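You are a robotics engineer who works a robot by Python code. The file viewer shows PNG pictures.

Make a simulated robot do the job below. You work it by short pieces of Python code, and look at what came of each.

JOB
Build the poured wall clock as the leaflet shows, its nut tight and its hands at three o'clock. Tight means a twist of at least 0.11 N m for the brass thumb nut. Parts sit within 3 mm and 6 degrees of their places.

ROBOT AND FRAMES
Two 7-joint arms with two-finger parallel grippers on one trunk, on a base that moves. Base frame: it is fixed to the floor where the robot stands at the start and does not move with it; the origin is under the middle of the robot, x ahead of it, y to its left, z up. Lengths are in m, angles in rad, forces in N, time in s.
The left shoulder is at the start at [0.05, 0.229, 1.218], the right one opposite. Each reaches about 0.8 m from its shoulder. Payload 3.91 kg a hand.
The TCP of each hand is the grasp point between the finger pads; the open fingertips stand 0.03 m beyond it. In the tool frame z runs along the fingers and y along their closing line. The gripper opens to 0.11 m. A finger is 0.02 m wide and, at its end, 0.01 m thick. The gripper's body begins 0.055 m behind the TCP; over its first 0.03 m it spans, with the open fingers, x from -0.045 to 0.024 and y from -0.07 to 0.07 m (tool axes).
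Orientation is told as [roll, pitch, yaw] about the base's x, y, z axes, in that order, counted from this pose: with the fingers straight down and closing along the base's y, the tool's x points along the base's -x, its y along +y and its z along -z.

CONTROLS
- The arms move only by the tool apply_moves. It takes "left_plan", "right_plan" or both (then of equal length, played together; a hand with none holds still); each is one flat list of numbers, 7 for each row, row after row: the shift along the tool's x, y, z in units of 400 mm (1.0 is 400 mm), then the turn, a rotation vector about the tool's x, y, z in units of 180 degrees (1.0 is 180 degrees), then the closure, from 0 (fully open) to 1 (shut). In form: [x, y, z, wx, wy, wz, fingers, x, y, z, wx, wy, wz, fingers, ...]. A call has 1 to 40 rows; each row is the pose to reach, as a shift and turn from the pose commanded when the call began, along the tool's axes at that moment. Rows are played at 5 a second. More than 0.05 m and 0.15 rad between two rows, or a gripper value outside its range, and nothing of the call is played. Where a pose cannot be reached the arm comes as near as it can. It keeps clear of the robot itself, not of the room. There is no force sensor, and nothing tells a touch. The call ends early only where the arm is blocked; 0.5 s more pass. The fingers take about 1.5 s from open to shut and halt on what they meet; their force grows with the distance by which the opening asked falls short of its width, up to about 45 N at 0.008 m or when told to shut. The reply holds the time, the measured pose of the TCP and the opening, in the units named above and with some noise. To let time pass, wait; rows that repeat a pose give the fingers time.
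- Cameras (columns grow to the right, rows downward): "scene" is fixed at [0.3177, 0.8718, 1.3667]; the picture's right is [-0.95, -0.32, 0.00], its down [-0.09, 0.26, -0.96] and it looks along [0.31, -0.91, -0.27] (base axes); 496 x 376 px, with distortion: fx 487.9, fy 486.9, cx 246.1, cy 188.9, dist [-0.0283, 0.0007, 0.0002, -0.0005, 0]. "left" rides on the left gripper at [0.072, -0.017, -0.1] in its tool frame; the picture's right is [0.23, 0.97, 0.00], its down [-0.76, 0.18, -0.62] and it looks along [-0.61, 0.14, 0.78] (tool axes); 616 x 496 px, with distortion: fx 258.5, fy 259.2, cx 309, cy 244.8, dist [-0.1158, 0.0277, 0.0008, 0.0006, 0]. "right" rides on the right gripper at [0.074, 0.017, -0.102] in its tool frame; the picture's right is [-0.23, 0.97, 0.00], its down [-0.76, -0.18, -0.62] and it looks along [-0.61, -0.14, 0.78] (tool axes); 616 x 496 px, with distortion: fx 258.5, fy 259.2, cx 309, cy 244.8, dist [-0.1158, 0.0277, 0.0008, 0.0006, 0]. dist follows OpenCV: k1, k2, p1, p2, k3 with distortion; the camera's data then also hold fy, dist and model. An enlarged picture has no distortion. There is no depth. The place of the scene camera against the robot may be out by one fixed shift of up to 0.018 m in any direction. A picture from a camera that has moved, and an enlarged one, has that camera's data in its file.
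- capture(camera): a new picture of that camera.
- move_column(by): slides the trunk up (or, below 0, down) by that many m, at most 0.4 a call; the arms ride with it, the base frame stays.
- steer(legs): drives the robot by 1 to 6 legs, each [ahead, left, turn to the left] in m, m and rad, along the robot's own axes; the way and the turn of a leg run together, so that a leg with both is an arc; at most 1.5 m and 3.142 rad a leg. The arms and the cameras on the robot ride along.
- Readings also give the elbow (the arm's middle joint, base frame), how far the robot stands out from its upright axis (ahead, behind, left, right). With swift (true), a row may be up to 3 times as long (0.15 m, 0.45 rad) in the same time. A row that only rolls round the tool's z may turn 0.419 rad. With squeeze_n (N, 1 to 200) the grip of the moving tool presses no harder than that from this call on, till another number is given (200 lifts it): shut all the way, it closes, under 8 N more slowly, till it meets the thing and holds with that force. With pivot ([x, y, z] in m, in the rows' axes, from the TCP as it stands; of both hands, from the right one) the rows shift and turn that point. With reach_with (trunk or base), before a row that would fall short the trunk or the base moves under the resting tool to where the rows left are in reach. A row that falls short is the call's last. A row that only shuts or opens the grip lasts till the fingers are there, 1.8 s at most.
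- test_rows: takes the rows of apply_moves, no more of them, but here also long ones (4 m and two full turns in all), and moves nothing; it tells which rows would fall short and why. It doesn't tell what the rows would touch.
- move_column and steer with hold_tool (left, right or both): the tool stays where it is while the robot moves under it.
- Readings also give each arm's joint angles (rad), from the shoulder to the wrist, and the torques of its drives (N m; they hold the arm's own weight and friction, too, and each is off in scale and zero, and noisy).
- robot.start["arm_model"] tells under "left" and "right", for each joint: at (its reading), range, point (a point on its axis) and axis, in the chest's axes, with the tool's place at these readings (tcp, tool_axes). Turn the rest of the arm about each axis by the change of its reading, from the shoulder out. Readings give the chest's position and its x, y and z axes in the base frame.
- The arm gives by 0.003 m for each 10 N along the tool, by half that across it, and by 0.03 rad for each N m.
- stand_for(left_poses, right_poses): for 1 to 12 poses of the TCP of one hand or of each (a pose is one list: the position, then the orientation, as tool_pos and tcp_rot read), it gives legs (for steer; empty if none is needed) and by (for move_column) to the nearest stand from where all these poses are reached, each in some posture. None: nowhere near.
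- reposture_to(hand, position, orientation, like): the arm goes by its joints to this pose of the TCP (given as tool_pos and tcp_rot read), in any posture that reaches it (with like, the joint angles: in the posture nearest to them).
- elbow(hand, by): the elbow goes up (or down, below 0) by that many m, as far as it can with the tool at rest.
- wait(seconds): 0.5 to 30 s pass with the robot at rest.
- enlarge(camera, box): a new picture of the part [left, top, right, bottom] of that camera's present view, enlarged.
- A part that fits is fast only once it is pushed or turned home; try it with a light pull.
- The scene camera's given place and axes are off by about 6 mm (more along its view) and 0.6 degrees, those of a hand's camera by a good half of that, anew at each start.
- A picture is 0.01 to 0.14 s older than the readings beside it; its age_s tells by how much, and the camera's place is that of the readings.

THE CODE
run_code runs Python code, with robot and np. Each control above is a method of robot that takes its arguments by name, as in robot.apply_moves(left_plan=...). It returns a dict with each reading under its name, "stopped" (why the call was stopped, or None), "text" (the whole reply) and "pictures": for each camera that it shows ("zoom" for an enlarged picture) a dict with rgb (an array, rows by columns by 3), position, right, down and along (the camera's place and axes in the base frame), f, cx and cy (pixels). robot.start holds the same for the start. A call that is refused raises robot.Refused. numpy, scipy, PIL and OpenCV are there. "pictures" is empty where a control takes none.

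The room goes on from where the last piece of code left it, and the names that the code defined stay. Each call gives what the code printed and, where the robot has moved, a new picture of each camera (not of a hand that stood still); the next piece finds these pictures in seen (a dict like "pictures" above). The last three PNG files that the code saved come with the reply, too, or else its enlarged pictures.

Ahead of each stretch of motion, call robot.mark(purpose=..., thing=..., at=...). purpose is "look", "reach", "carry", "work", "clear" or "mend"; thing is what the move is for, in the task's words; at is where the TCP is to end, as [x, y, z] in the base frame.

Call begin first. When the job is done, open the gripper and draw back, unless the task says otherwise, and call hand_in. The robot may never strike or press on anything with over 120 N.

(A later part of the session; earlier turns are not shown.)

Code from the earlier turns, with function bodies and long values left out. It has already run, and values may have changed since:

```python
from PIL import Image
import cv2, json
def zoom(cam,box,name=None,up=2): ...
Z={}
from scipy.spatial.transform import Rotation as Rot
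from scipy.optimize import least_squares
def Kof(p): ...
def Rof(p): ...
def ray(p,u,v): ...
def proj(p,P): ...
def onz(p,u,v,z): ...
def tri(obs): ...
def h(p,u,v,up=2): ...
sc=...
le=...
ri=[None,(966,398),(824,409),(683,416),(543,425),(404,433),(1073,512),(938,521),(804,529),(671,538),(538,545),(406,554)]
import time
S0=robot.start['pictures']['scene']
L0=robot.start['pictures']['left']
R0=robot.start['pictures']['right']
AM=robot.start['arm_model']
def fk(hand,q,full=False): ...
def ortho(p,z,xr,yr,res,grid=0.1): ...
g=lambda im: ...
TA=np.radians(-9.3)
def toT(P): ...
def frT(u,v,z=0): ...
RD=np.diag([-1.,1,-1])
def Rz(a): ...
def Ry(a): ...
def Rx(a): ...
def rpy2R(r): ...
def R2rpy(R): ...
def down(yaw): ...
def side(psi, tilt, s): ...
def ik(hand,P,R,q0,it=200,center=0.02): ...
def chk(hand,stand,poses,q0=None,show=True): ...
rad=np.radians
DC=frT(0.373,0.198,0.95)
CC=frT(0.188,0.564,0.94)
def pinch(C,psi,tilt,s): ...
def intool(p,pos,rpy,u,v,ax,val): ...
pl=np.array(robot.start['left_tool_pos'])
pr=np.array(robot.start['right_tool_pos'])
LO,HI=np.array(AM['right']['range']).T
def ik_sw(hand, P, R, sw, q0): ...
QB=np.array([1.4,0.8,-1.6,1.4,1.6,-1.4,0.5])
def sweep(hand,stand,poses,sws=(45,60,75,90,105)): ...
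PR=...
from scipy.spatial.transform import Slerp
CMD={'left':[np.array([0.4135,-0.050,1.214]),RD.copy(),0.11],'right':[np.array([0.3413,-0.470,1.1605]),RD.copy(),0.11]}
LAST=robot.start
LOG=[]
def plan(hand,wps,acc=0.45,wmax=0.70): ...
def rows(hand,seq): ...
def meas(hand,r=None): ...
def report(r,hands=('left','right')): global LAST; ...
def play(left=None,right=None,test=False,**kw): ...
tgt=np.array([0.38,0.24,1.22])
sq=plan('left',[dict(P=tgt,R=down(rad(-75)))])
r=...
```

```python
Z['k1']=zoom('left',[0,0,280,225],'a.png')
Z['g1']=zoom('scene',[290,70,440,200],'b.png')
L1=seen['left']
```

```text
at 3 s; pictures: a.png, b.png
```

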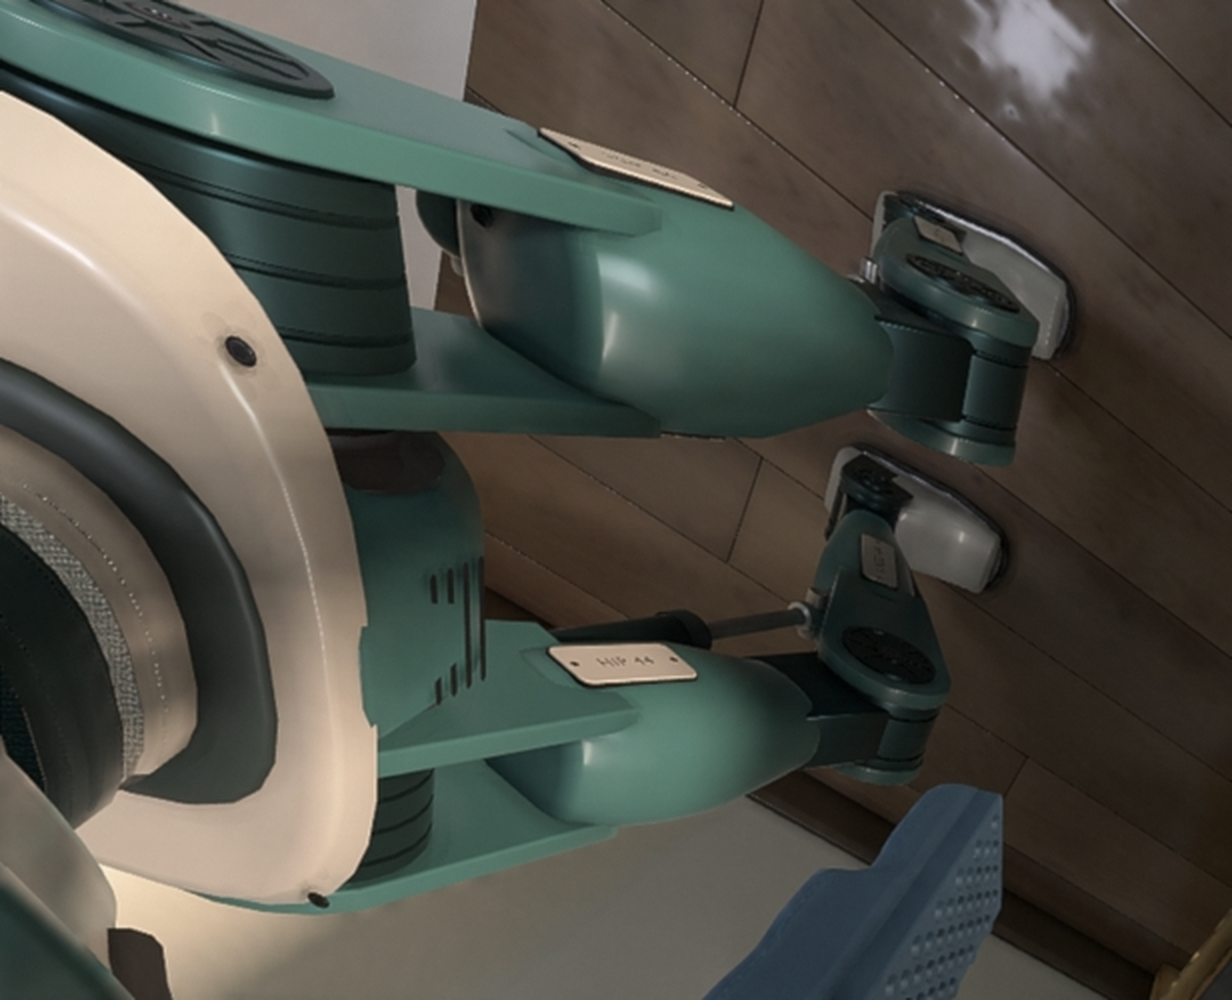

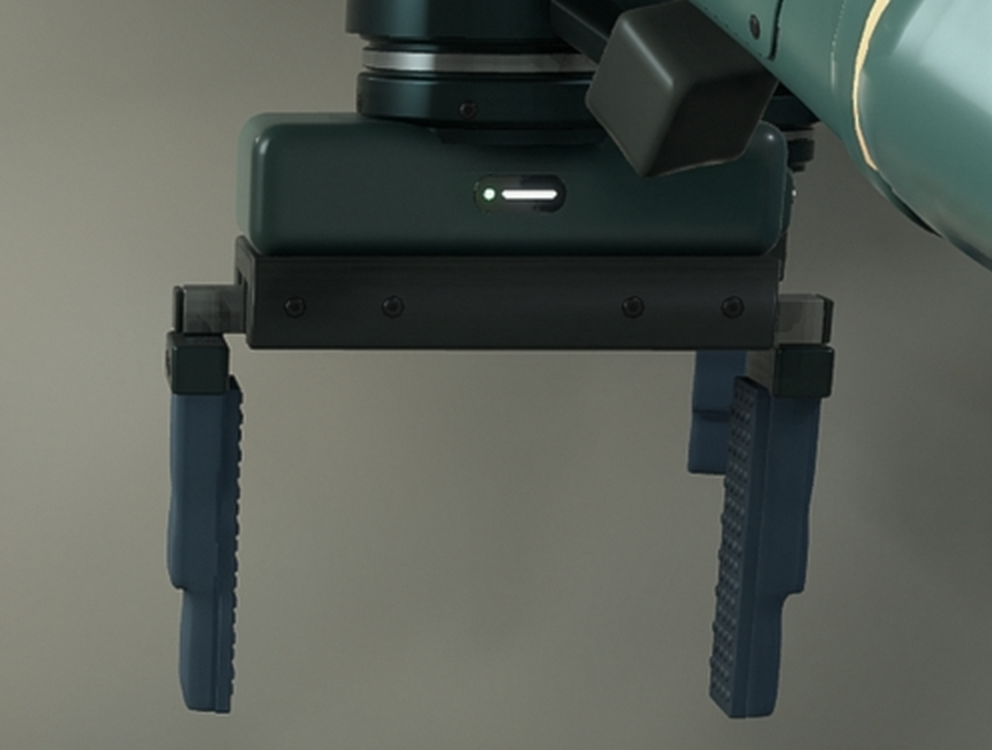

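```python
print('knee',tri([h(Z['k1'],1030,330),h(Z['h5'],995,65)]),tri([h(Z['k1'],1010,455),h(Z['h5'],875,38)]))
print('toe',onz(*h(Z['k1'],1073,320),0.01),onz(*h(Z['k1'],1005,560),0.01))
for nm,uv in [('r knee',(948,690)),('thigh',(700,780)),('waist',(378,740))]:
    o,d=ray(*h(Z['k1'],*uv));print(nm,[o+d*(y-o[1])/d[1] for y in (-0.06,-0.12)])
P,R=meas('left')
for nm,uv,x in [('rail l',(250,347),0.022),('rail r',(778,349),0.022),('green l',(250,135),0.022),('green r',(785,135),0.022),('tip r in',(731,716),0.01),('tip r out',(773,714),0.01),('step r',(804,592),0.01),('tip l in',(216,712),0.01),('tip l out',(186,709),0.01),('cam',(650,176),0.07),('cam',(586,100),0.07),('cam',(775,80),0.07),('cam',(700,0),0.07),('wr',(348,20),0)]:
    print(nm,intool(Z['g1'],P,LAST['left_tcp_rot'],*h(0,*uv)[1:],0,x))
```

```text
knee (array([0.1666, 0.1811, 0.4738]), array([0.0011, 0.0011])) (array([0.1723, 0.0997, 0.4634]), array([0.0002, 0.0002]))
toe [0.1044 0.1422 0.01  ] [ 0.1057 -0.1192  0.01  ]
r knee [array([ 0.1888, -0.06  ,  0.5364]), array([ 0.1631, -0.12  ,  0.4079])]
thigh [array([ 0.1272, -0.06  ,  0.7854]), array([ 0.0913, -0.12  ,  0.6977])]
waist [array([ 0.0203, -0.06  ,  0.8601]), array([-0.0331, -0.12  ,  0.7847])]
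rail l [ 0.022   0.0482 -0.0543]
rail r [ 0.022  -0.0631 -0.0548]
green l [ 0.022   0.0499 -0.0992]
green r [ 0.022  -0.0606 -0.0996]
tip r in [ 0.01   -0.0635  0.0299]
tip r out [ 0.01   -0.0727  0.0293]
step r [ 0.01   -0.0769  0.001 ]
tip l in [0.01   0.0515 0.0311]
tip l out [0.01   0.0583 0.0305]
cam [ 0.07   -0.023  -0.0954]
cam [ 0.07   -0.0098 -0.1098]
cam [ 0.07   -0.045  -0.1136]
cam [ 0.07   -0.0297 -0.1284]
wr [ 0.      0.0281 -0.122 ]
at 3 s; pictures: none, as the robot has not moved
```

```python
PR2=[p for p in PR if p[0] not in('hour','wash')]+[('wash',frT(0.34,0.05,0.915),down(TA-rad(45))),('hour',frT(0.188,0.564,0.98),down(rad(-107)))]
for st in [(-0.28,0.57,20,1.218),(-0.27,0.58,15,1.218)]:
    print(st);sweep('right',st,PR2)
for st in [(-0.30,0.48,-25,1.218),(-0.31,0.50,-35,1.218)]:
  for ps in [-10,0]:
    print(st,ps)
    sweep('left',st,[('pick',*pinch(DC,TA+rad(ps),rad(8),-1)),('carry',*pinch((DC+CC)/2+[0.05,0,.05],TA+rad(ps-24),0,-1)),('place',*pinch(CC,TA+rad(ps-48),rad(4),-1))],sws=(60,80,100,120,140))
```

```text
(-0.28, 0.57, 20, 1.218)
  mov     45: --  60:0.74 75:0.80 90:0.17 105:0.37 [ 1.35  1.76 -1.76  2.06  1.41 -1.2   0.06] elb [-0.09  0.07  1.22]
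  case    45:0.06 60:0.31 75:0.60 90:0.60 105:0.40 [ 1.6   0.69 -1.96  1.81  1.5  -1.2   0.05] elb [0.14 0.29 1.22]
  rack    45: --  60: --  75:0.79 90:0.24 105:0.35 [ 1.14  1.69 -1.67  2.48  1.16 -1.21  1.22] elb [-0.06  0.08  1.22]
  rack    45:0.45 60:0.45 75:0.39 90:0.30 105:0.18 [ 0.63  2.11 -1.46  2.18  1.55 -0.73  0.46] elb [-0.14  0.08  1.33]
  9       45:0.19 60:0.42 75:0.67 90:0.54 105:0.36 [ 1.65  0.4  -1.89  1.56  1.65 -1.28  1.49] elb [0.16 0.37 1.23]
  6       45:0.11 60:0.32 75:0.59 90:0.53 105:0.30 [ 1.72  0.67 -1.98  2.16  1.49 -1.24  1.83] elb [0.14 0.29 1.25]
  hub     45:0.06 60:0.40 75:0.73 90:0.62 105:0.50 [ 1.44  1.   -1.78  0.89  1.72 -1.28 -0.31] elb [0.1  0.2  1.19]
  hour2   45:0.08 60:0.32 75:0.63 90:0.51 105:0.30 [ 1.74  0.71 -1.94  1.86  1.62 -1.29  0.04] elb [0.14 0.28 1.25]
  wash    45:0.22 60:0.30 75:0.68 90:0.62 105:0.55 [ 1.27  1.15 -1.59  0.5   1.78 -1.32  0.46] elb [0.07 0.16 1.17]
  hour    45: --  60: --  75: --  90: --  105: --  
(-0.27, 0.58, 15, 1.218)
  mov     45: --  60: --  75:0.81 90:0.42 105:0.38 [ 1.1   1.66 -1.51  2.04  1.42 -1.2   0.06] elb [-0.09  0.07  1.22]
  case    45:0.10 60:0.34 75:0.61 90:0.60 105:0.40 [ 1.6   0.59 -1.96  1.78  1.51 -1.21  0.02] elb [0.14 0.29 1.22]
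  rack    45: --  60: --  75:0.80 90:0.56 105:0.35 [ 0.01  1.62 -0.54  2.46  1.18 -1.21  1.21] elb [-0.07  0.08  1.22]
  rack    45:0.51 60:0.55 75:0.51 90:0.41 105:0.28 [ 0.97  2.02 -1.59  2.16  1.46 -0.96  0.44] elb [-0.18  0.07  1.28]
  9       45:0.23 60:0.44 75:0.68 90:0.54 105:0.36 [ 1.64  0.31 -1.88  1.53  1.65 -1.28  1.46] elb [0.15 0.38 1.23]
  6       45:0.15 60:0.36 75:0.60 90:0.53 105:0.31 [ 1.71  0.59 -1.96  2.14  1.5  -1.25  1.8 ] elb [0.14 0.29 1.25]
  hub     45:0.10 60:0.42 75:0.72 90:0.62 105:0.51 [ 1.44  0.87 -1.79  0.83  1.73 -1.28 -0.35] elb [0.1  0.21 1.19]
  hour2   45:0.13 60:0.37 75:0.65 90:0.51 105:0.30 [ 1.73  0.62 -1.92  1.83  1.63 -1.29  0.01] elb [0.13 0.28 1.25]
  wash    45:0.28 60:0.60 75:0.67 90:0.62 105:0.57 [ 1.32  0.99 -1.64  0.36  1.79 -1.34  0.4 ] elb [0.08 0.18 1.17]
  hour    45: --  60: --  75: --  90: --  105: --  
(-0.3, 0.48, -25, 1.218) -10
  pick    60:0.26 80:0.36 100:0.42 120:0.41 140:0.35 [ 1.09  0.01 -1.7   1.18 -0.29 -1.48  0.29] elb [0.08 0.54 1.07]
  carry   60:0.15 80:0.68 100:1.07 120:1.24 140:0.98 [ 0.13  0.84 -0.71  2.11 -0.85 -0.7  -0.03] elb [-0.02  0.85  1.01]
  place   60: --  80: --  100:0.24 120:0.40 140: --  [-0.75  0.35  0.59  2.02 -0.96  0.9  -0.06] elb [-0.27  0.85  1.  ]
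(-0.3, 0.48, -25, 1.218) 0
  pick    60:0.08 80:0.16 100:0.20 120:0.20 140:0.16 [ 1.09 -0.2  -1.71  0.86 -0.21 -1.54  0.32] elb [0.05 0.48 1.08]
  carry   60:0.15 80:0.49 100:0.69 120:0.92 140:0.98 [ 0.08  0.58 -0.65  2.11 -0.89 -0.85 -0.26] elb [-0.06  0.8   0.95]
  place   60: --  80:0.00 100:0.17 120:0.32 140: --  [-0.83  0.22  0.54  2.15 -1.02  0.7  -0.09] elb [-0.32  0.83  1.  ]
(-0.31, 0.5, -35, 1.218) -10
  pick    60:0.31 80:0.42 100:0.45 120:0.54 140:0.49 [ 0.87  0.17 -1.32  1.27 -0.56 -1.47  0.1 ] elb [0.08 0.55 1.02]
  carry   60:0.14 80:0.79 100:1.04 120:1.01 140:0.89 [ 0.18  1.1  -0.87  2.17 -0.91 -0.97  0.24] elb [0.05 0.86 1.07]
  place   60: --  80: --  100: --  120: --  140: --  
(-0.31, 0.5, -35, 1.218) 0
  pick    60:0.27 80:0.35 100:0.38 120:0.38 140:0.32 [ 1.1  -0.01 -1.65  0.98 -0.2  -1.63  0.32] elb [0.07 0.48 1.08]
  carry   60:0.13 80:0.43 100:0.64 120:0.87 140:1.00 [-0.1   0.6  -0.46  2.17 -0.93 -0.89 -0.24] elb [-0.05  0.8   0.96]
  place   60: --  80: --  100: --  120: --  140: --
at 3 s; pictures: none, as the robot has not moved
```

```python
def chestpose(r): return np.array(r['chest position']),np.array(r['chest axes']).T
def after_base(r):
    c0,A0=chestpose(LAST);c1,A1=chestpose(r);D=A1@A0.T
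    for hd in CMD:
        CMD[hd][0]=c1+D@(CMD[hd][0]-c0);CMD[hd][1]=Rot.from_matrix(D@CMD[hd][1]).as_matrix()
    report(r);print(r['robot x, y, heading'],'T',toT(c1),np.degrees(r['robot x, y, heading'][2]-TA),r['stands out'],r['chest axes'])
robot.mark(purpose='reach',thing='clock movement',at=[0.678,-0.40,1.16])
r=robot.steer(legs=[[0.285,0.01,0.12]]);after_base(r)
```

```text
t 9.5 stopped stopped in leg 1: the robot was blocked (the scanner: something stands in the base's way); the commanded pose is now the measured one chest [0.284, 0.0238, 1.2196]
  left [0.6367 0.3054 1.2215] err mm [0.6 2.  2.2] rot [ 0.     0.002 -0.   ] w 0.1101 q [2.03, 0.967, -1.491, 1.918, 1.991, -1.901, -0.276] elbT [-0.208  1.111  1.306] tq [8.69, -2.28, 5.84, -2.12, -0.03, -0.04, 0.02]
  right [ 0.6748 -0.4044  1.1597] err mm [ 0.4  2.2 -0.2] rot [-0.001 -0.001  0.001] w 0.1101 q [0.138, 2.199, -0.222, 1.848, 2.164, -1.368, 0.099] elbT [-0.123  0.144  1.4  ] tq [5.37, 9.43, 5.44, -2.79, -0.07, 0.0, -0.01]
  extra {'stopped in leg 1': "the robot was blocked (the scanner: something stands in the base's way); the commanded pose is now the measured one"}
[0.2857, 0.027, 0.106] T [-0.294   0.5951  1.2196] 15.373352628386726 [0.452, 0.295, 0.536, 0.546] [[0.9941, 0.1081, 0.0], [-0.1081, 0.9941, 0.0], [0.0, 0.0, 1.0]]
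at 10 s; pictures: scene, right, left
```

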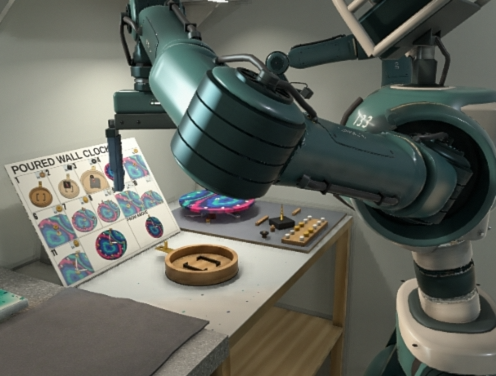

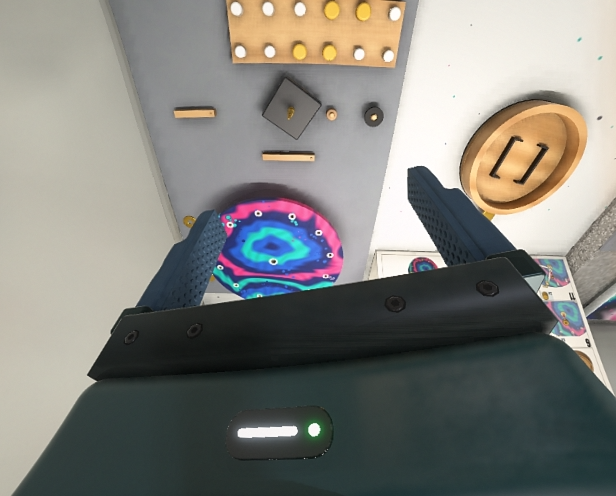

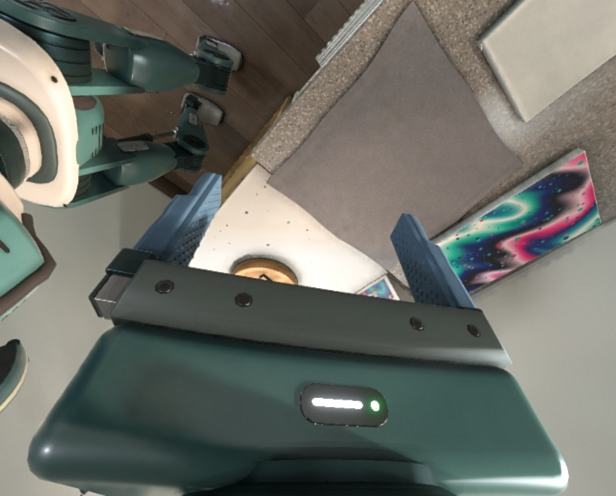

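```python
for hd in CMD:
    P,R=meas(hd);CMD[hd][0]=P;CMD[hd][1]=down(R2rpy(R)[2])
V={}
def mosaic(cam,box,mag=4,name=None):
    W,H=(496,376) if cam=='scene' else (616,496);f0=487.9 if cam=='scene' else 258.5
    box=[max(0,box[0]),max(0,box[1]),min(W,box[2]),min(H,box[3])]
    tw,th=W/mag,H/mag
    nx=max(1,int(np.ceil((box[2]-box[0]-tw)/(tw*0.93)))+1);ny=max(1,int(np.ceil((box[3]-box[1]-th)/(th*0.93)))+1)
    xs=np.linspace(box[0],box[2]-tw,nx) if nx>1 else [np.clip((box[0]+box[2]-tw)/2,0,W-tw)]
    ys=np.linspace(box[1],box[3]-th,ny) if ny>1 else [np.clip((box[1]+box[3]-th)/2,0,H-th)]
    T=[robot.enlarge(camera=cam,box=[int(x),int(y),min(W,int(x+tw)+1),min(H,int(y+th)+1)])['pictures']['zoom'] for y in ys for x in xs]
    f=f0*mag
    ex=np.array([[(-t['cx'])/t['f'],(-t['cy'])/t['f'],(t['rgb'].shape[1]-1-t['cx'])/t['f'],(t['rgb'].shape[0]-1-t['cy'])/t['f']] for t in T])
    x0,y0=ex[:,:2].min(0);x1,y1=ex[:,2:].max(0);w=int((x1-x0)*f)+1;hh=int((y1-y0)*f)+1
    acc=np.zeros((hh,w,3),np.float32);ws=np.zeros((hh,w),np.float32)
    for t in T:
        s=f/t['f'];M=np.array([[s,0,-s*t['cx']-x0*f],[0,s,-s*t['cy']-y0*f]]);th_,tw_=t['rgb'].shape[:2]
        wt=np.minimum.outer(np.minimum(np.arange(th_),np.arange(th_)[::-1]),np.minimum(np.arange(tw_),np.arange(tw_)[::-1])).astype(np.float32).clip(0,30)**2
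        wt=cv2.warpAffine(wt,M,(w,hh));acc+=cv2.warpAffine(t['rgb'].astype(np.float32),M,(w,hh),flags=cv2.INTER_CUBIC,borderMode=cv2.BORDER_REPLICATE)*wt[...,None];ws+=wt
    v={k:T[0][k] for k in('position','right','down','along')}
    v.update(rgb=(acc/np.maximum(ws,1e-6)[...,None]).clip(0,255).astype(np.uint8),f=f,cx=-x0*f,cy=-y0*f,cam=cam,log=len(LOG)-1)
    if cam!='scene': v['tool']=meas(cam)
    if name: V[name]=v
    return v
t=time.time()
mosaic('right',[60,0,616,320],4,'R1');mosaic('left',[140,140,460,320],4,'L2');mosaic('scene',[150,175,355,335],6,'S1')
print(time.time()-t,{k:v['rgb'].shape for k,v in V.items()})
def save(im,name='a.png',mx=1400):
    im=Image.fromarray(im) if isinstance(im,np.ndarray) else im
    if max(im.size)>mx: s=mx/max(im.size);im=im.resize((int(im.width*s),int(im.height*s)),Image.LANCZOS)
    im.save(name)
save(ortho(V['R1'],0.88,(0.55,1.05),(-0.72,0.05),0.0006,0.05),'a.png');save(V['S1']['rgb'],'b.png');save(V['L2']['rgb'],'c.png')
for k in ['R1','L2']:
    v=V[k];P,R=v['tool'];print(k,R.T@(v['position']-P),R.T@v['along'],R.T@v['right'])
```

```text
26.96746850013733 {'R1': (1480, 2537, 3), 'L2': (780, 1370, 3), 'S1': (973, 1249, 3)}
R1 [ 0.0766  0.0179 -0.1019] [-0.6052 -0.1421  0.7832] [-0.2296  0.9733 -0.0008]
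L2 [ 0.0728 -0.0176 -0.0987] [-0.6072  0.1412  0.7819] [0.228  0.9736 0.0012]
at 10 s; pictures: a.png, b.png, c.png
```

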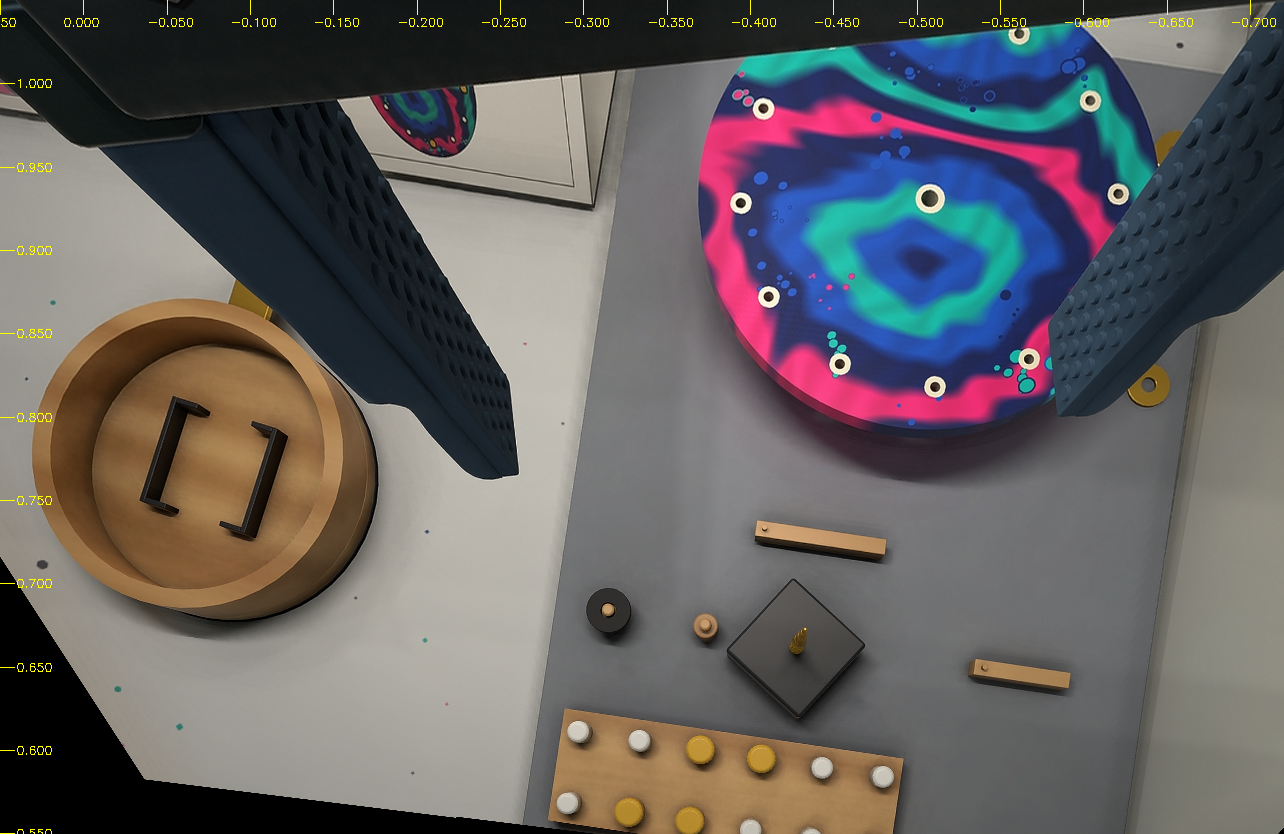

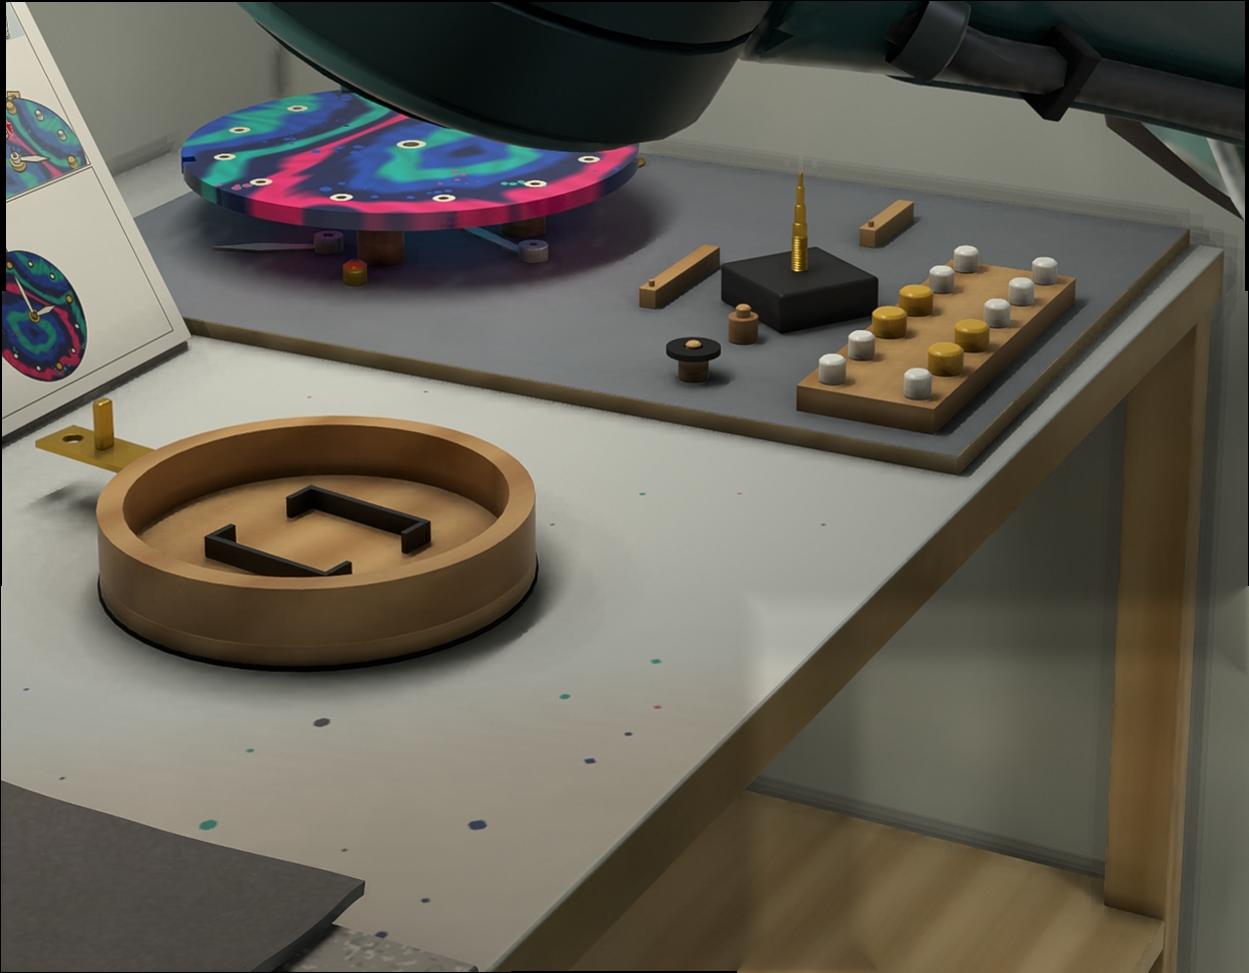

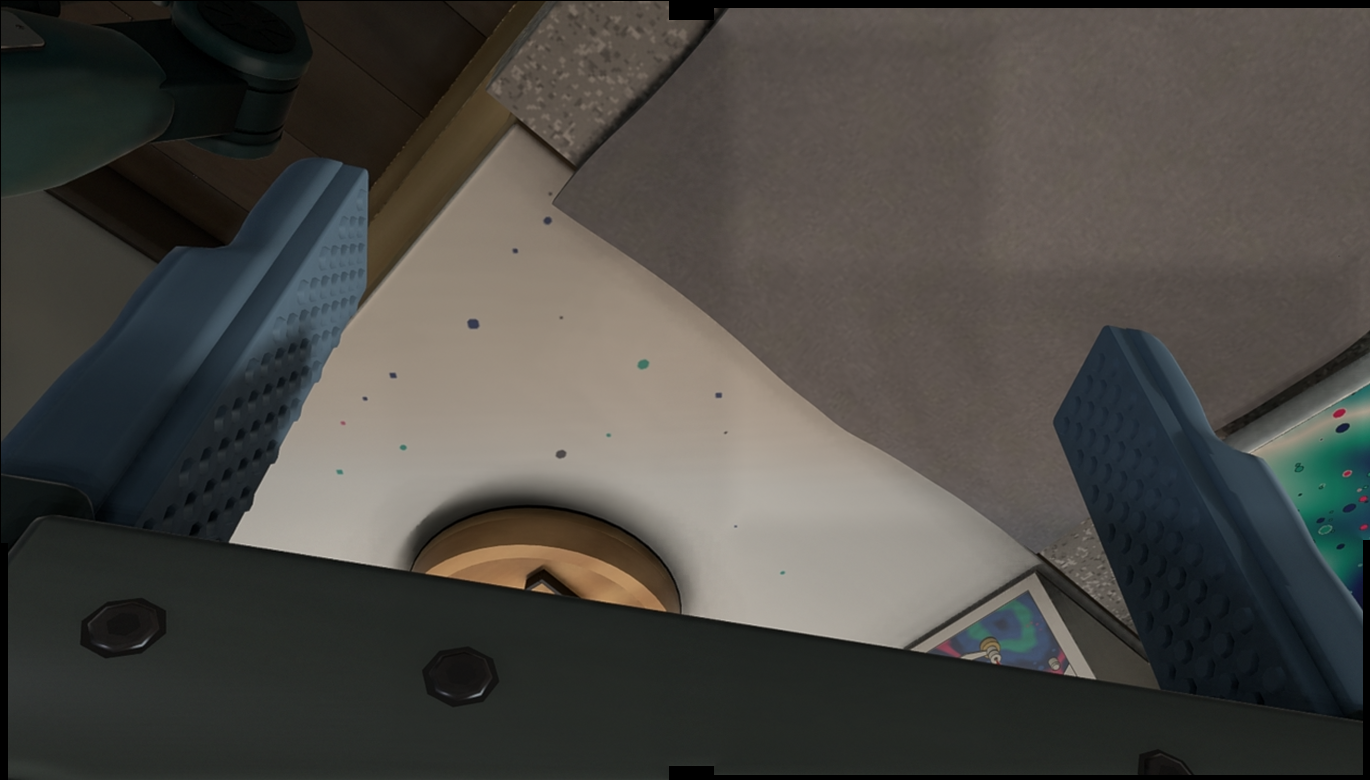

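```python
from scipy import ndimage as ndi
def blob(v,u,w,kind,rad_=18):
    im=v['rgb'];x0=int(round(u))-rad_;y0=int(round(w))-rad_
    if x0<0 or y0<0 or x0+2*rad_+1>im.shape[1] or y0+2*rad_+1>im.shape[0]: return None
    c=im[y0:y0+2*rad_+1,x0:x0+2*rad_+1].astype(float)
    if kind=='spot':
        bg=np.median(c.reshape(-1,3),0);d=np.linalg.norm(ndi.gaussian_filter(c,(0.6,0.6,0))-bg,axis=2)
        k=max(3,rad_//3);pk=d[rad_-k:rad_+k+1,rad_-k:rad_+k+1].max()
        if pk<18: return None
        m=d>pk*0.5;soft=np.clip(d/pk,0,1)
    else:
        d=np.minimum(c[...,0],c[...,1]);pk=np.percentile(d,99);m=ndi.binary_fill_holes(d>0.66*pk);soft=np.where(ndi.binary_erosion(m),1,np.clip((d/pk-0.4)/0.5,0,1))
    lab,n=ndi.label(m)
    if n==0: return None
    cs=np.array(ndi.center_of_mass(m,lab,range(1,n+1)));sz=ndi.sum(m,lab,range(1,n+1))
    j=np.argmin(np.linalg.norm(cs-rad_,axis=1)+100*(sz<0.3*sz.max()));mm=ndi.binary_dilation(lab==j+1)
    if mm[0].any() or mm[-1].any() or mm[:,0].any() or mm[:,-1].any(): return None
    cy,cx=ndi.center_of_mass(soft*mm);return x0+cx,y0+cy
# stops: name -> (camera, tool pose); observations hold normalised image coordinates
STOP={'S':('scene',None),'L0':('left',meas('left',robot.start)),'R0':('right',meas('right',robot.start)),'L2':('left',V['L2']['tool']),'R1':('right',V['R1']['tool'])}
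for k in Z:
    Z[k]['stop']='S' if k[0] in 'lpsg' else ('R0' if k in('h3','h6') else 'L0')
V['S1']['stop']='S';V['L2']['stop']='L2';V['R1']['stop']='R1'
OBS=[]
def add(v,name,u,w,kind=None,sig=None,rad_=18):
    if kind:
        b=blob(v,u,w,kind,rad_)
        if b is None: print('miss',v['stop'],name);return
        u,w=b
    OBS[:]=[o for o in OBS if not(o[0]==v['stop'] and o[1]==name)]
    OBS.append((v['stop'],name,(u-v['cx'])/v['f'],(w-v['cy'])/v['f'],(sig or (0.35 if kind else 0.9))/v['f']))
def o2(v,col,row): return proj(v,[1.05-0.0006*row,0.05-0.0006*col,0.88])
for n,uv in dict(a=(322,722),b=(565,696),c=(656,661),d=(657,707),e=(628,734),f=(590,761),g=(477,825),h=(208,825),i=(250,750),j=(344,850),k=(425,900),l=(642,494),m=(739,493),n=(823,524),o=(552,524),p=(426,392),q=(309,397),s=(62,778)).items(): add(V['S1'],'sp_'+n,*uv,'spot',rad_=14)
for n,uv in dict(a=(561,454),b=(403,447),c=(340,472),d=(343,423),e=(365,398),f=(393,375),g=(473,324),h=(643,364),i=(608,435),j=(561,317),k=(515,251),s=(725,432)).items(): add(V['L2'],'sp_'+n,*uv,'spot',rad_=11)
for n,uv in dict(a=(1171,516),b=(1044,226),c=(891,104),d=(1065,91),e=(1167,127),o=(360,305),t=(162,408)).items(): add(Z['h4'],'sp_'+n,*h(0,*uv)[1:],'spot',rad_=12)
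for n,uv in dict(g=(87,378),k=(255,406),j=(144,491),h=(90,610)).items(): add(Z['h7'],'sp_'+n,*h(0,*uv)[1:],'spot',rad_=12)
for n,uv in dict(a=(42,564),b=(118,689),c=(179,727),l=(425,640),m=(446,704),n=(413,773),o=(355,598),t=(427,531),p=(562,423),q=(525,343)).items(): add(V['R1'],'sp_'+n,*o2(V['R1'],*uv),'spot',rad_=20)
for n,uv in {12:(122,276),1:(153,222),2:(270,178),3:(440,155),4:(622,156),5:(776,181),6:(862,227),7:(856,281),8:(749,330),9:(565,359),10:(358,357),11:(196,326),0:(498,250)}.items(): add(Z['p2'],'d0_%d'%n,*h(0,*uv)[1:],'ring',rad_=20)
for n,uv in {8:(909,493),7:(680,429),6:(487,438),5:(398,517),4:(433,636),3:(565,754),2:(750,846),0:(823,683)}.items(): add(Z['h2'],'d0_%d'%n,*h(0,*uv)[1:],'ring',rad_=21)
for n,uv in {0:(930,198),7:(935,386),6:(1028,358),8:(839,364),9:(768,297),10:(740,203),11:(763,108),4:(1118,194),3:(1090,101)}.items(): add(V['R1'],'d0_%d'%n,*o2(V['R1'],*uv),'ring',rad_=26)
for i,(a,b,c) in enumerate(zip(sc,le,ri)):
    add(Z['p1'],'pg%d'%i,*h(0,*a)[1:],sig=1.2);add(Z['h1'],'pg%d'%i,*h(0,*b)[1:],sig=1.2)
    if c: add(Z['h3'],'pg%d'%i,*h(0,*c)[1:],sig=1.2)
for i,uv in {6:(578,731),7:(639,740),8:(700,749),9:(761,758),10:(822,767),11:(883,776),0:(567,802),1:(628,811),2:(689,821)}.items(): add(V['R1'],'pg%d'%i,*o2(V['R1'],*uv),sig=2)
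MN={'left':(np.array([0.072,-0.017,-0.1]),Rof(dict(right=[0.228,0.9736,0],down=[-0.7612,0.178,-0.6235],along=[-0.607,0.142,0.782]))),
    'right':(np.array([0.074,0.017,-0.102]),Rof(dict(right=[-0.228,0.9736,0],down=[-0.7612,-0.178,-0.6235],along=[-0.607,-0.142,0.782])))}
PAR={'m_left':np.zeros(6),'m_right':np.zeros(6),'m_scene':np.zeros(6),'zt':np.array([0.875]),'d0':np.array([0.878,-0.48,0.927,0.53]),'dr':np.array([0.095]),'rack':np.array([0.578,-0.297,0.9,-0.14,0.035,0.044])}
rv=lambda x:cv2.Rodrigues(np.array(x,float))[0]
def toolpose(st,par=None):
    par=par or PAR;P,R=STOP[st][1];e=par.get('e_'+st,np.zeros(6));return P+e[:3],rv(e[3:])@R
def mount(cam,par=None):
    m=(par or PAR)['m_'+cam];return MN[cam][0]+m[:3],rv(m[3:])@MN[cam][1]
def campose(st,par=None):
    par=par or PAR;cam=STOP[st][0]
    if cam=='scene': m=par['m_scene'];return S0['position']+m[:3],rv(m[3:])@Rof(S0)
    P,R=toolpose(st,par);t,M=mount(cam,par);return P+R@t,R@M
def point(n,par=None):
    par=par or PAR
    if n.startswith('sp_'): return np.r_[par[n],par['zt']]
    if n[0]=='d' and n[1].isdigit():
        k,i=n.split('_');i=int(i);d=par[k];a=d[3]-i*np.pi/6
        return d[:3]+(par['dr'][0]*np.array([np.cos(a),np.sin(a),0]) if i else 0)
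    if n.startswith('pg'):
        i=int(n[2:]);k=par['rack'];return k[:3]+Rz(k[3])@np.array([k[5]*(i//6),-k[4]*(i%6),0])
    return par[n]
def cal(v):
    o=dict(v);P,R=campose(v['stop']);o.update(position=P,right=R[:,0],down=R[:,1],along=R[:,2]);return o
EXTRA=[]
def BA(sp=0.0006,sr=0.0015,verbose=True,only=None):
    for st,n,x,y,s in OBS:
        if n.startswith('sp_') and n not in PAR:
            o,R=campose(st);d=R@[x,y,1];PAR[n]=(o+d*(PAR['zt'][0]-o[2])/d[2])[:2]
    for st in STOP:
        if st!='S': PAR.setdefault('e_'+st,np.zeros(6))
    keys=only or list(PAR);ix=np.cumsum([0]+[len(PAR[k]) for k in keys])
    ob=[o for o in OBS if only is None or 'e_'+o[0] in only or o[1] in only or o[1].split('_')[0] in only]
    names=sorted({o[1] for o in ob});sts=sorted({o[0] for o in ob})
    ni=np.array([names.index(o[1]) for o in ob]);si=np.array([sts.index(o[0]) for o in ob]);xy=np.array([o[2:4] for o in ob]);sg=np.array([o[4] for o in ob])
    def unpack(x): p=dict(PAR);p.update({k:x[ix[i]:ix[i+1]] for i,k in enumerate(keys)});return p
    def res(x,raw=False):
        p=unpack(x);cp=[campose(s,p) for s in sts];O=np.array([c[0] for c in cp])[si];R=np.array([c[1] for c in cp])[si]
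        c=np.einsum('nij,ni->nj',R,np.array([point(n,p) for n in names])[ni]-O);e=(c[:,:2]/c[:,2:]-xy)
        if raw: return e/sg[:,None],e*c[:,2:]
        out=[(e/sg[:,None]).ravel()]
        for k in keys:
            if k.startswith('e_'): out.append(p[k]/np.r_[[sp]*3,[sr]*3])
            if k in('m_left','m_right'): out.append(p[k]/np.r_[[0.004]*3,[0.006]*3])
            if k=='m_scene': out.append(p[k]/np.r_[[0.012]*3,[0.01]*3])
        if only is None: out+=[f(p) for f in EXTRA]
        return np.concatenate(out)
    s=least_squares(res,np.concatenate([PAR[k] for k in keys]),x_scale=0.001,loss='soft_l1',f_scale=2.5,max_nfev=40)
    PAR.update({k:s.x[ix[i]:ix[i+1]].copy() for i,k in enumerate(keys)});e,em=res(s.x,True)
    if verbose:
        sd=np.sqrt(np.diag(np.linalg.pinv(s.jac.T@s.jac)))
        for i,k in enumerate(keys):
            if not k.startswith('sp_') and not k.startswith('e_'): print(k,np.round(1000*PAR[k],1),'+-',np.round(1000*sd[ix[i]:ix[i+1]],1))
        for j,st in enumerate(sts): print(st,'n',(si==j).sum(),'rms sig %.2f mm %.2f'%(np.sqrt((e[si==j]**2).mean()),1000*np.sqrt((em[si==j]**2).mean())),np.round(1000*PAR.get('e_'+st,np.zeros(6)),1))
        print('bad',[(o[0],o[1],np.round(x,1).tolist()) for o,x in zip(ob,e) if np.abs(x).max()>4])
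BA()
```

```text
miss S sp_p
m_left [ 6.2 -3.6 -5.  -0.4 -4.5  0. ] +- [1.8 1.4 3.2 1.3 1.5 2.7]
m_right [-1.  -1.1  4.   2.1 -2.8  0.5] +- [1.7 1.8 3.2 1.5 1.7 2.5]
m_scene [ 6.2  2.1 -7.6 -8.1 -8.7  1.1] +- [2.9 3.6 3.2 0.4 0.5 2.6]
zt [876.4] +- [3.5]
d0 [ 891.1 -494.9  929.5  552. ] +- [1.6 2.  3.4 2.6]
dr [97.9] +- [0.4]
rack [ 576.1 -301.7  907.1 -146.7   34.1   39.9] +- [1.3 1.4 3.5 2.9 0.1 0.2]
L0 n 31 rms sig 0.57 mm 0.30 [-0.  -0.1  0.4 -0.  -0.4 -0.4]
L2 n 12 rms sig 0.22 mm 0.04 [-0.   0.1 -0.3  0.1 -0.1  0.4]
R0 n 11 rms sig 0.27 mm 0.16 [ 0.2  0.1  0.1  0.2 -0.4  0.2]
R1 n 28 rms sig 0.46 mm 0.14 [-0.1 -0.2 -0.2 -0.3  0.2 -0.2]
S n 42 rms sig 0.34 mm 0.13 [0. 0. 0. 0. 0. 0.]
bad []
at 10 s; pictures: none, as the robot has not moved
```

```python
def crop(v,u,w,half,up,marks=(),tick=20,gam=0.6):
    hx,hy=(half,half) if np.isscalar(half) else half
    x0=int(round(u))-hx;y0=int(round(w))-hy
    M=np.array([[up,0,-x0*up+(up-1)/2],[0,up,-y0*up+(up-1)/2]],float)
    im=cv2.warpAffine(v['rgb'],M,(int(2*hx*up),int(2*hy*up)),flags=cv2.INTER_CUBIC);im=np.ascontiguousarray((255*(im/255.)**gam).astype(np.uint8))
    for mk in marks:
        mk=np.atleast_2d(mk);q=(mk@M[:,:2].T+M[:,2])
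        for x,y in q: cv2.circle(im,(int(round(x*16)),int(round(y*16))),20,(255,0,0),-1,cv2.LINE_AA,4)
    if tick:
        for t in range((x0//tick+1)*tick,x0+2*hx,tick):
            x=int(round(t*up+M[0,2]));cv2.line(im,(x,0),(x,8),(255,255,0),1);cv2.putText(im,str(t),(x-12,20),0,0.35,(255,255,0),1)
        for t in range((y0//tick+1)*tick,y0+2*hy,tick):
            y=int(round(t*up+M[1,2]));cv2.line(im,(0,y),(8,y),(255,255,0),1);cv2.putText(im,str(t),(10,y+4),0,0.35,(255,255,0),1)
    return im
def intoolproj(v,pts):
    t,M=mount(v['cam']);c=(np.atleast_2d(pts)-t)@M;return c[:,:2]/c[:,2:]*v['f']+[v['cx'],v['cy']]
ims=[]
for k in ['R1','L2']:
    v=V[k];row=[]
    for s in (-1,1):
        pts=[[x,s*y,0.03] for x in(-0.01,0.01) for y in (0.055,0.065)];uv=intoolproj(v,pts);c=uv.mean(0)
        row.append(crop(v,*c,(100,80),3,[uv]));print(k,s,np.round(uv,1).tolist(),'origin',int(round(c[0]))-100,int(round(c[1]))-80)
    ims.append(np.hstack(row))
save(np.vstack(ims))
```

```text
R1 -1 [[822.1, 1085.0], [762.8, 1096.6], [763.9, 976.8], [700.4, 990.3]] origin 662 957
R1 1 [[1552.0, 942.5], [1626.4, 928.0], [1554.0, 808.2], [1635.3, 790.9]] origin 1492 787
L2 -1 [[366.5, 294.1], [297.2, 280.6], [368.8, 169.9], [293.5, 153.9]] origin 232 145
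L2 1 [[1051.6, 428.0], [1107.7, 439.0], [1106.8, 326.5], [1166.7, 339.2]] origin 1008 303
at 10 s; pictures: a.png
```

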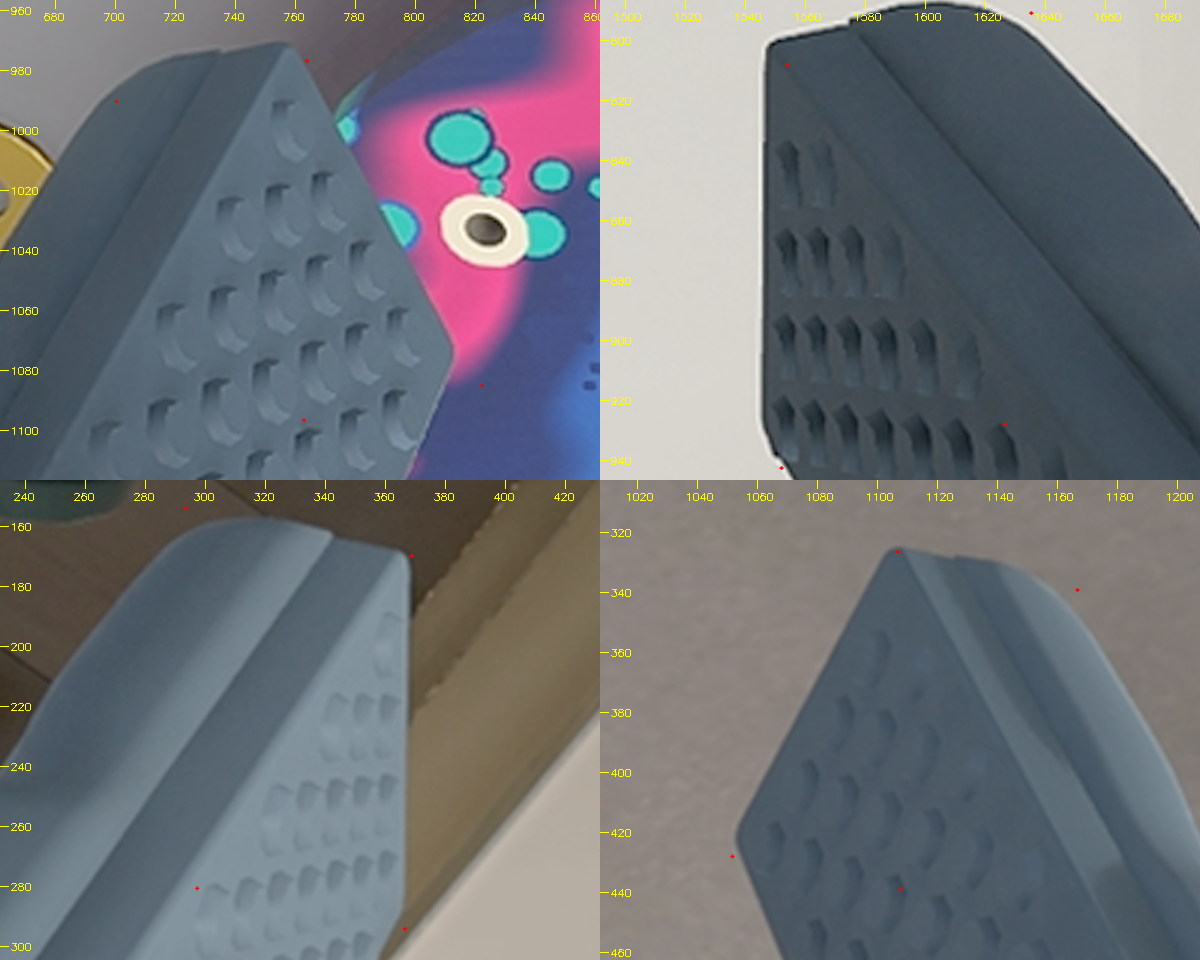

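```python
PAR['pad']=np.array([0.01,0.0005,0.03])
FOBS=[]
def addf(v,sx,sy,w,u,ww): FOBS.append((v['cam'],sx,sy,w,(u-v['cx'])/v['f'],(ww-v['cy'])/v['f'],1.0/v['f']))
for a in [(1,-1,757.7,970.3),(-1,-1,813.7,1075),(1,1,1546.7,801.7),(-1,1,1545.7,930.7)]: addf(V['R1'],a[0],a[1],0.11,*a[2:])
for a in [(1,-1,368.3,168.7),(-1,-1,366.7,292),(1,1,1106.7,324),(-1,1,1052,422)]: addf(V['L2'],a[0],a[1],0.11,*a[2:])
def fres(p):
    o=[];a=p['pad']
    for cam,sx,sy,w,x,y,s in FOBS:
        t,M=mount(cam,p);c=(np.array([sx*a[0],sy*(w/2+a[1]),a[2]])-t)@M;o+=[(c[0]/c[2]-x)/s,(c[1]/c[2]-y)/s]
    return np.r_[o,(a-[0.01,0.0005,0.03])/[0.0005,0.0005,0.0003]]
EXTRA[:]=[fres]
BA();print(np.round(fres(PAR),1))
for c in('left','right'): print(c,mount(c)[0])
def look(v,P,size,px=600,marks=(),tick=None,gam=0.6):
    c=cal(v);uv=proj(c,P);dep=(np.array(P)-c['position'])@c['along'];half=int(size/2/dep*c['f']);up=px/(2*half)
    tick=tick or (10 if half<70 else 20 if half<150 else 50)
    im=crop(v,*uv,half,up,[proj(c,m) for m in marks],tick,gam);im=cv2.resize(im,(px,px)) if im.shape[0]!=px or im.shape[1]!=px else im
    return im,lambda x,y:(int(round(uv[0]))-half+(x-(up-1)/2)/up,int(round(uv[1]))-half+(y-(up-1)/2)/up)
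LK={}
def panel(items,name='a.png',cols=2,px=600):
    ims=[]
    for i,it in enumerate(items):
        im,f=look(it[0],it[1],it[2],px,it[3] if len(it)>3 else ());LK[name,i]=(it[0],f,(i%cols)*px,(i//cols)*px);ims.append(im)
    while len(ims)%cols: ims.append(np.zeros_like(ims[0]))
    LK[name]=(cols,px);save(np.vstack([np.hstack(ims[i:i+cols]) for i in range(0,len(ims),cols)]),name,2000)
def pk(x,y,name='a.png'):
    cols,px=LK[name];v,f,x0,y0=LK[name,int(y//px)*cols+int(x//px)];return (v,*f(x-x0,y-y0))
def pc(x,y,name='a.png'): v,u,w=pk(x,y,name);return cal(v),u,w
panel([(V['R1'],[0.657,-0.422,0.905],0.10),(V['S1'],[0.657,-0.422,0.915],0.10),(Z['h1'],[0.657,-0.422,0.905],0.10),(V['R1'],[0.68,-0.34,0.9],0.10)],'a.png')
panel([(V['R1'],[0.76,-0.09,0.895],0.11),(V['S1'],[0.76,-0.09,0.895],0.11),(Z['h4'],[0.76,-0.09,0.895],0.11),(V['S1'],[0.86,-0.115,0.91],0.08)],'b.png')
```

```text
m_left [ 6.4 -3.7 -6.1 -1.5 -5.   1. ] +- [0.6 0.3 1.  1.3 1.4 1.2]
m_right [-1.9 -0.3  2.5  2.2 -2.5  0.4] +- [0.6 0.3 1.  1.3 1.6 1.1]
m_scene [ 6.7  1.6 -6.3 -8.  -8.8  1.1] +- [1.3 1.3 1.3 0.4 0.5 1. ]
zt [878.1] +- [1.1]
d0 [ 891.1 -494.1  931.2  552. ] +- [0.8 0.7 1.1 1.1]
dr [97.8] +- [0.1]
rack [ 576.4 -301.1  908.8 -146.7   34.    39.9] +- [0.7 0.5 1.1 1.8 0.1 0.2]
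pad [ 9.7  0.4 30. ] +- [0.1 0.4 0.3]
L0 n 31 rms sig 0.57 mm 0.31 [ 0.4  0.2  0.5 -0.8 -0.4  0.7]
L2 n 12 rms sig 0.21 mm 0.04 [ 0.   0.1 -0.3 -0.1  0.2  1.2]
R0 n 11 rms sig 0.27 mm 0.16 [ 0.1  0.1  0.   0.1 -0.2  0.1]
R1 n 28 rms sig 0.46 mm 0.14 [-0.5 -0.4 -0.2 -0.3  0.2 -0.4]
S n 42 rms sig 0.34 mm 0.13 [0. 0. 0. 0. 0. 0.]
bad []
[-0.2 -0.2  0.6  0.4  0.  -0.8 -0.3  0.9  0.2  0.3 -0.3 -2.7 -0.7  0.6  0.8  0.9 -0.6 -0.3  0. ]
left [ 0.0784 -0.0207 -0.1061]
right [ 0.0721  0.0167 -0.0995]
at 10 s; pictures: a.png, b.png
```

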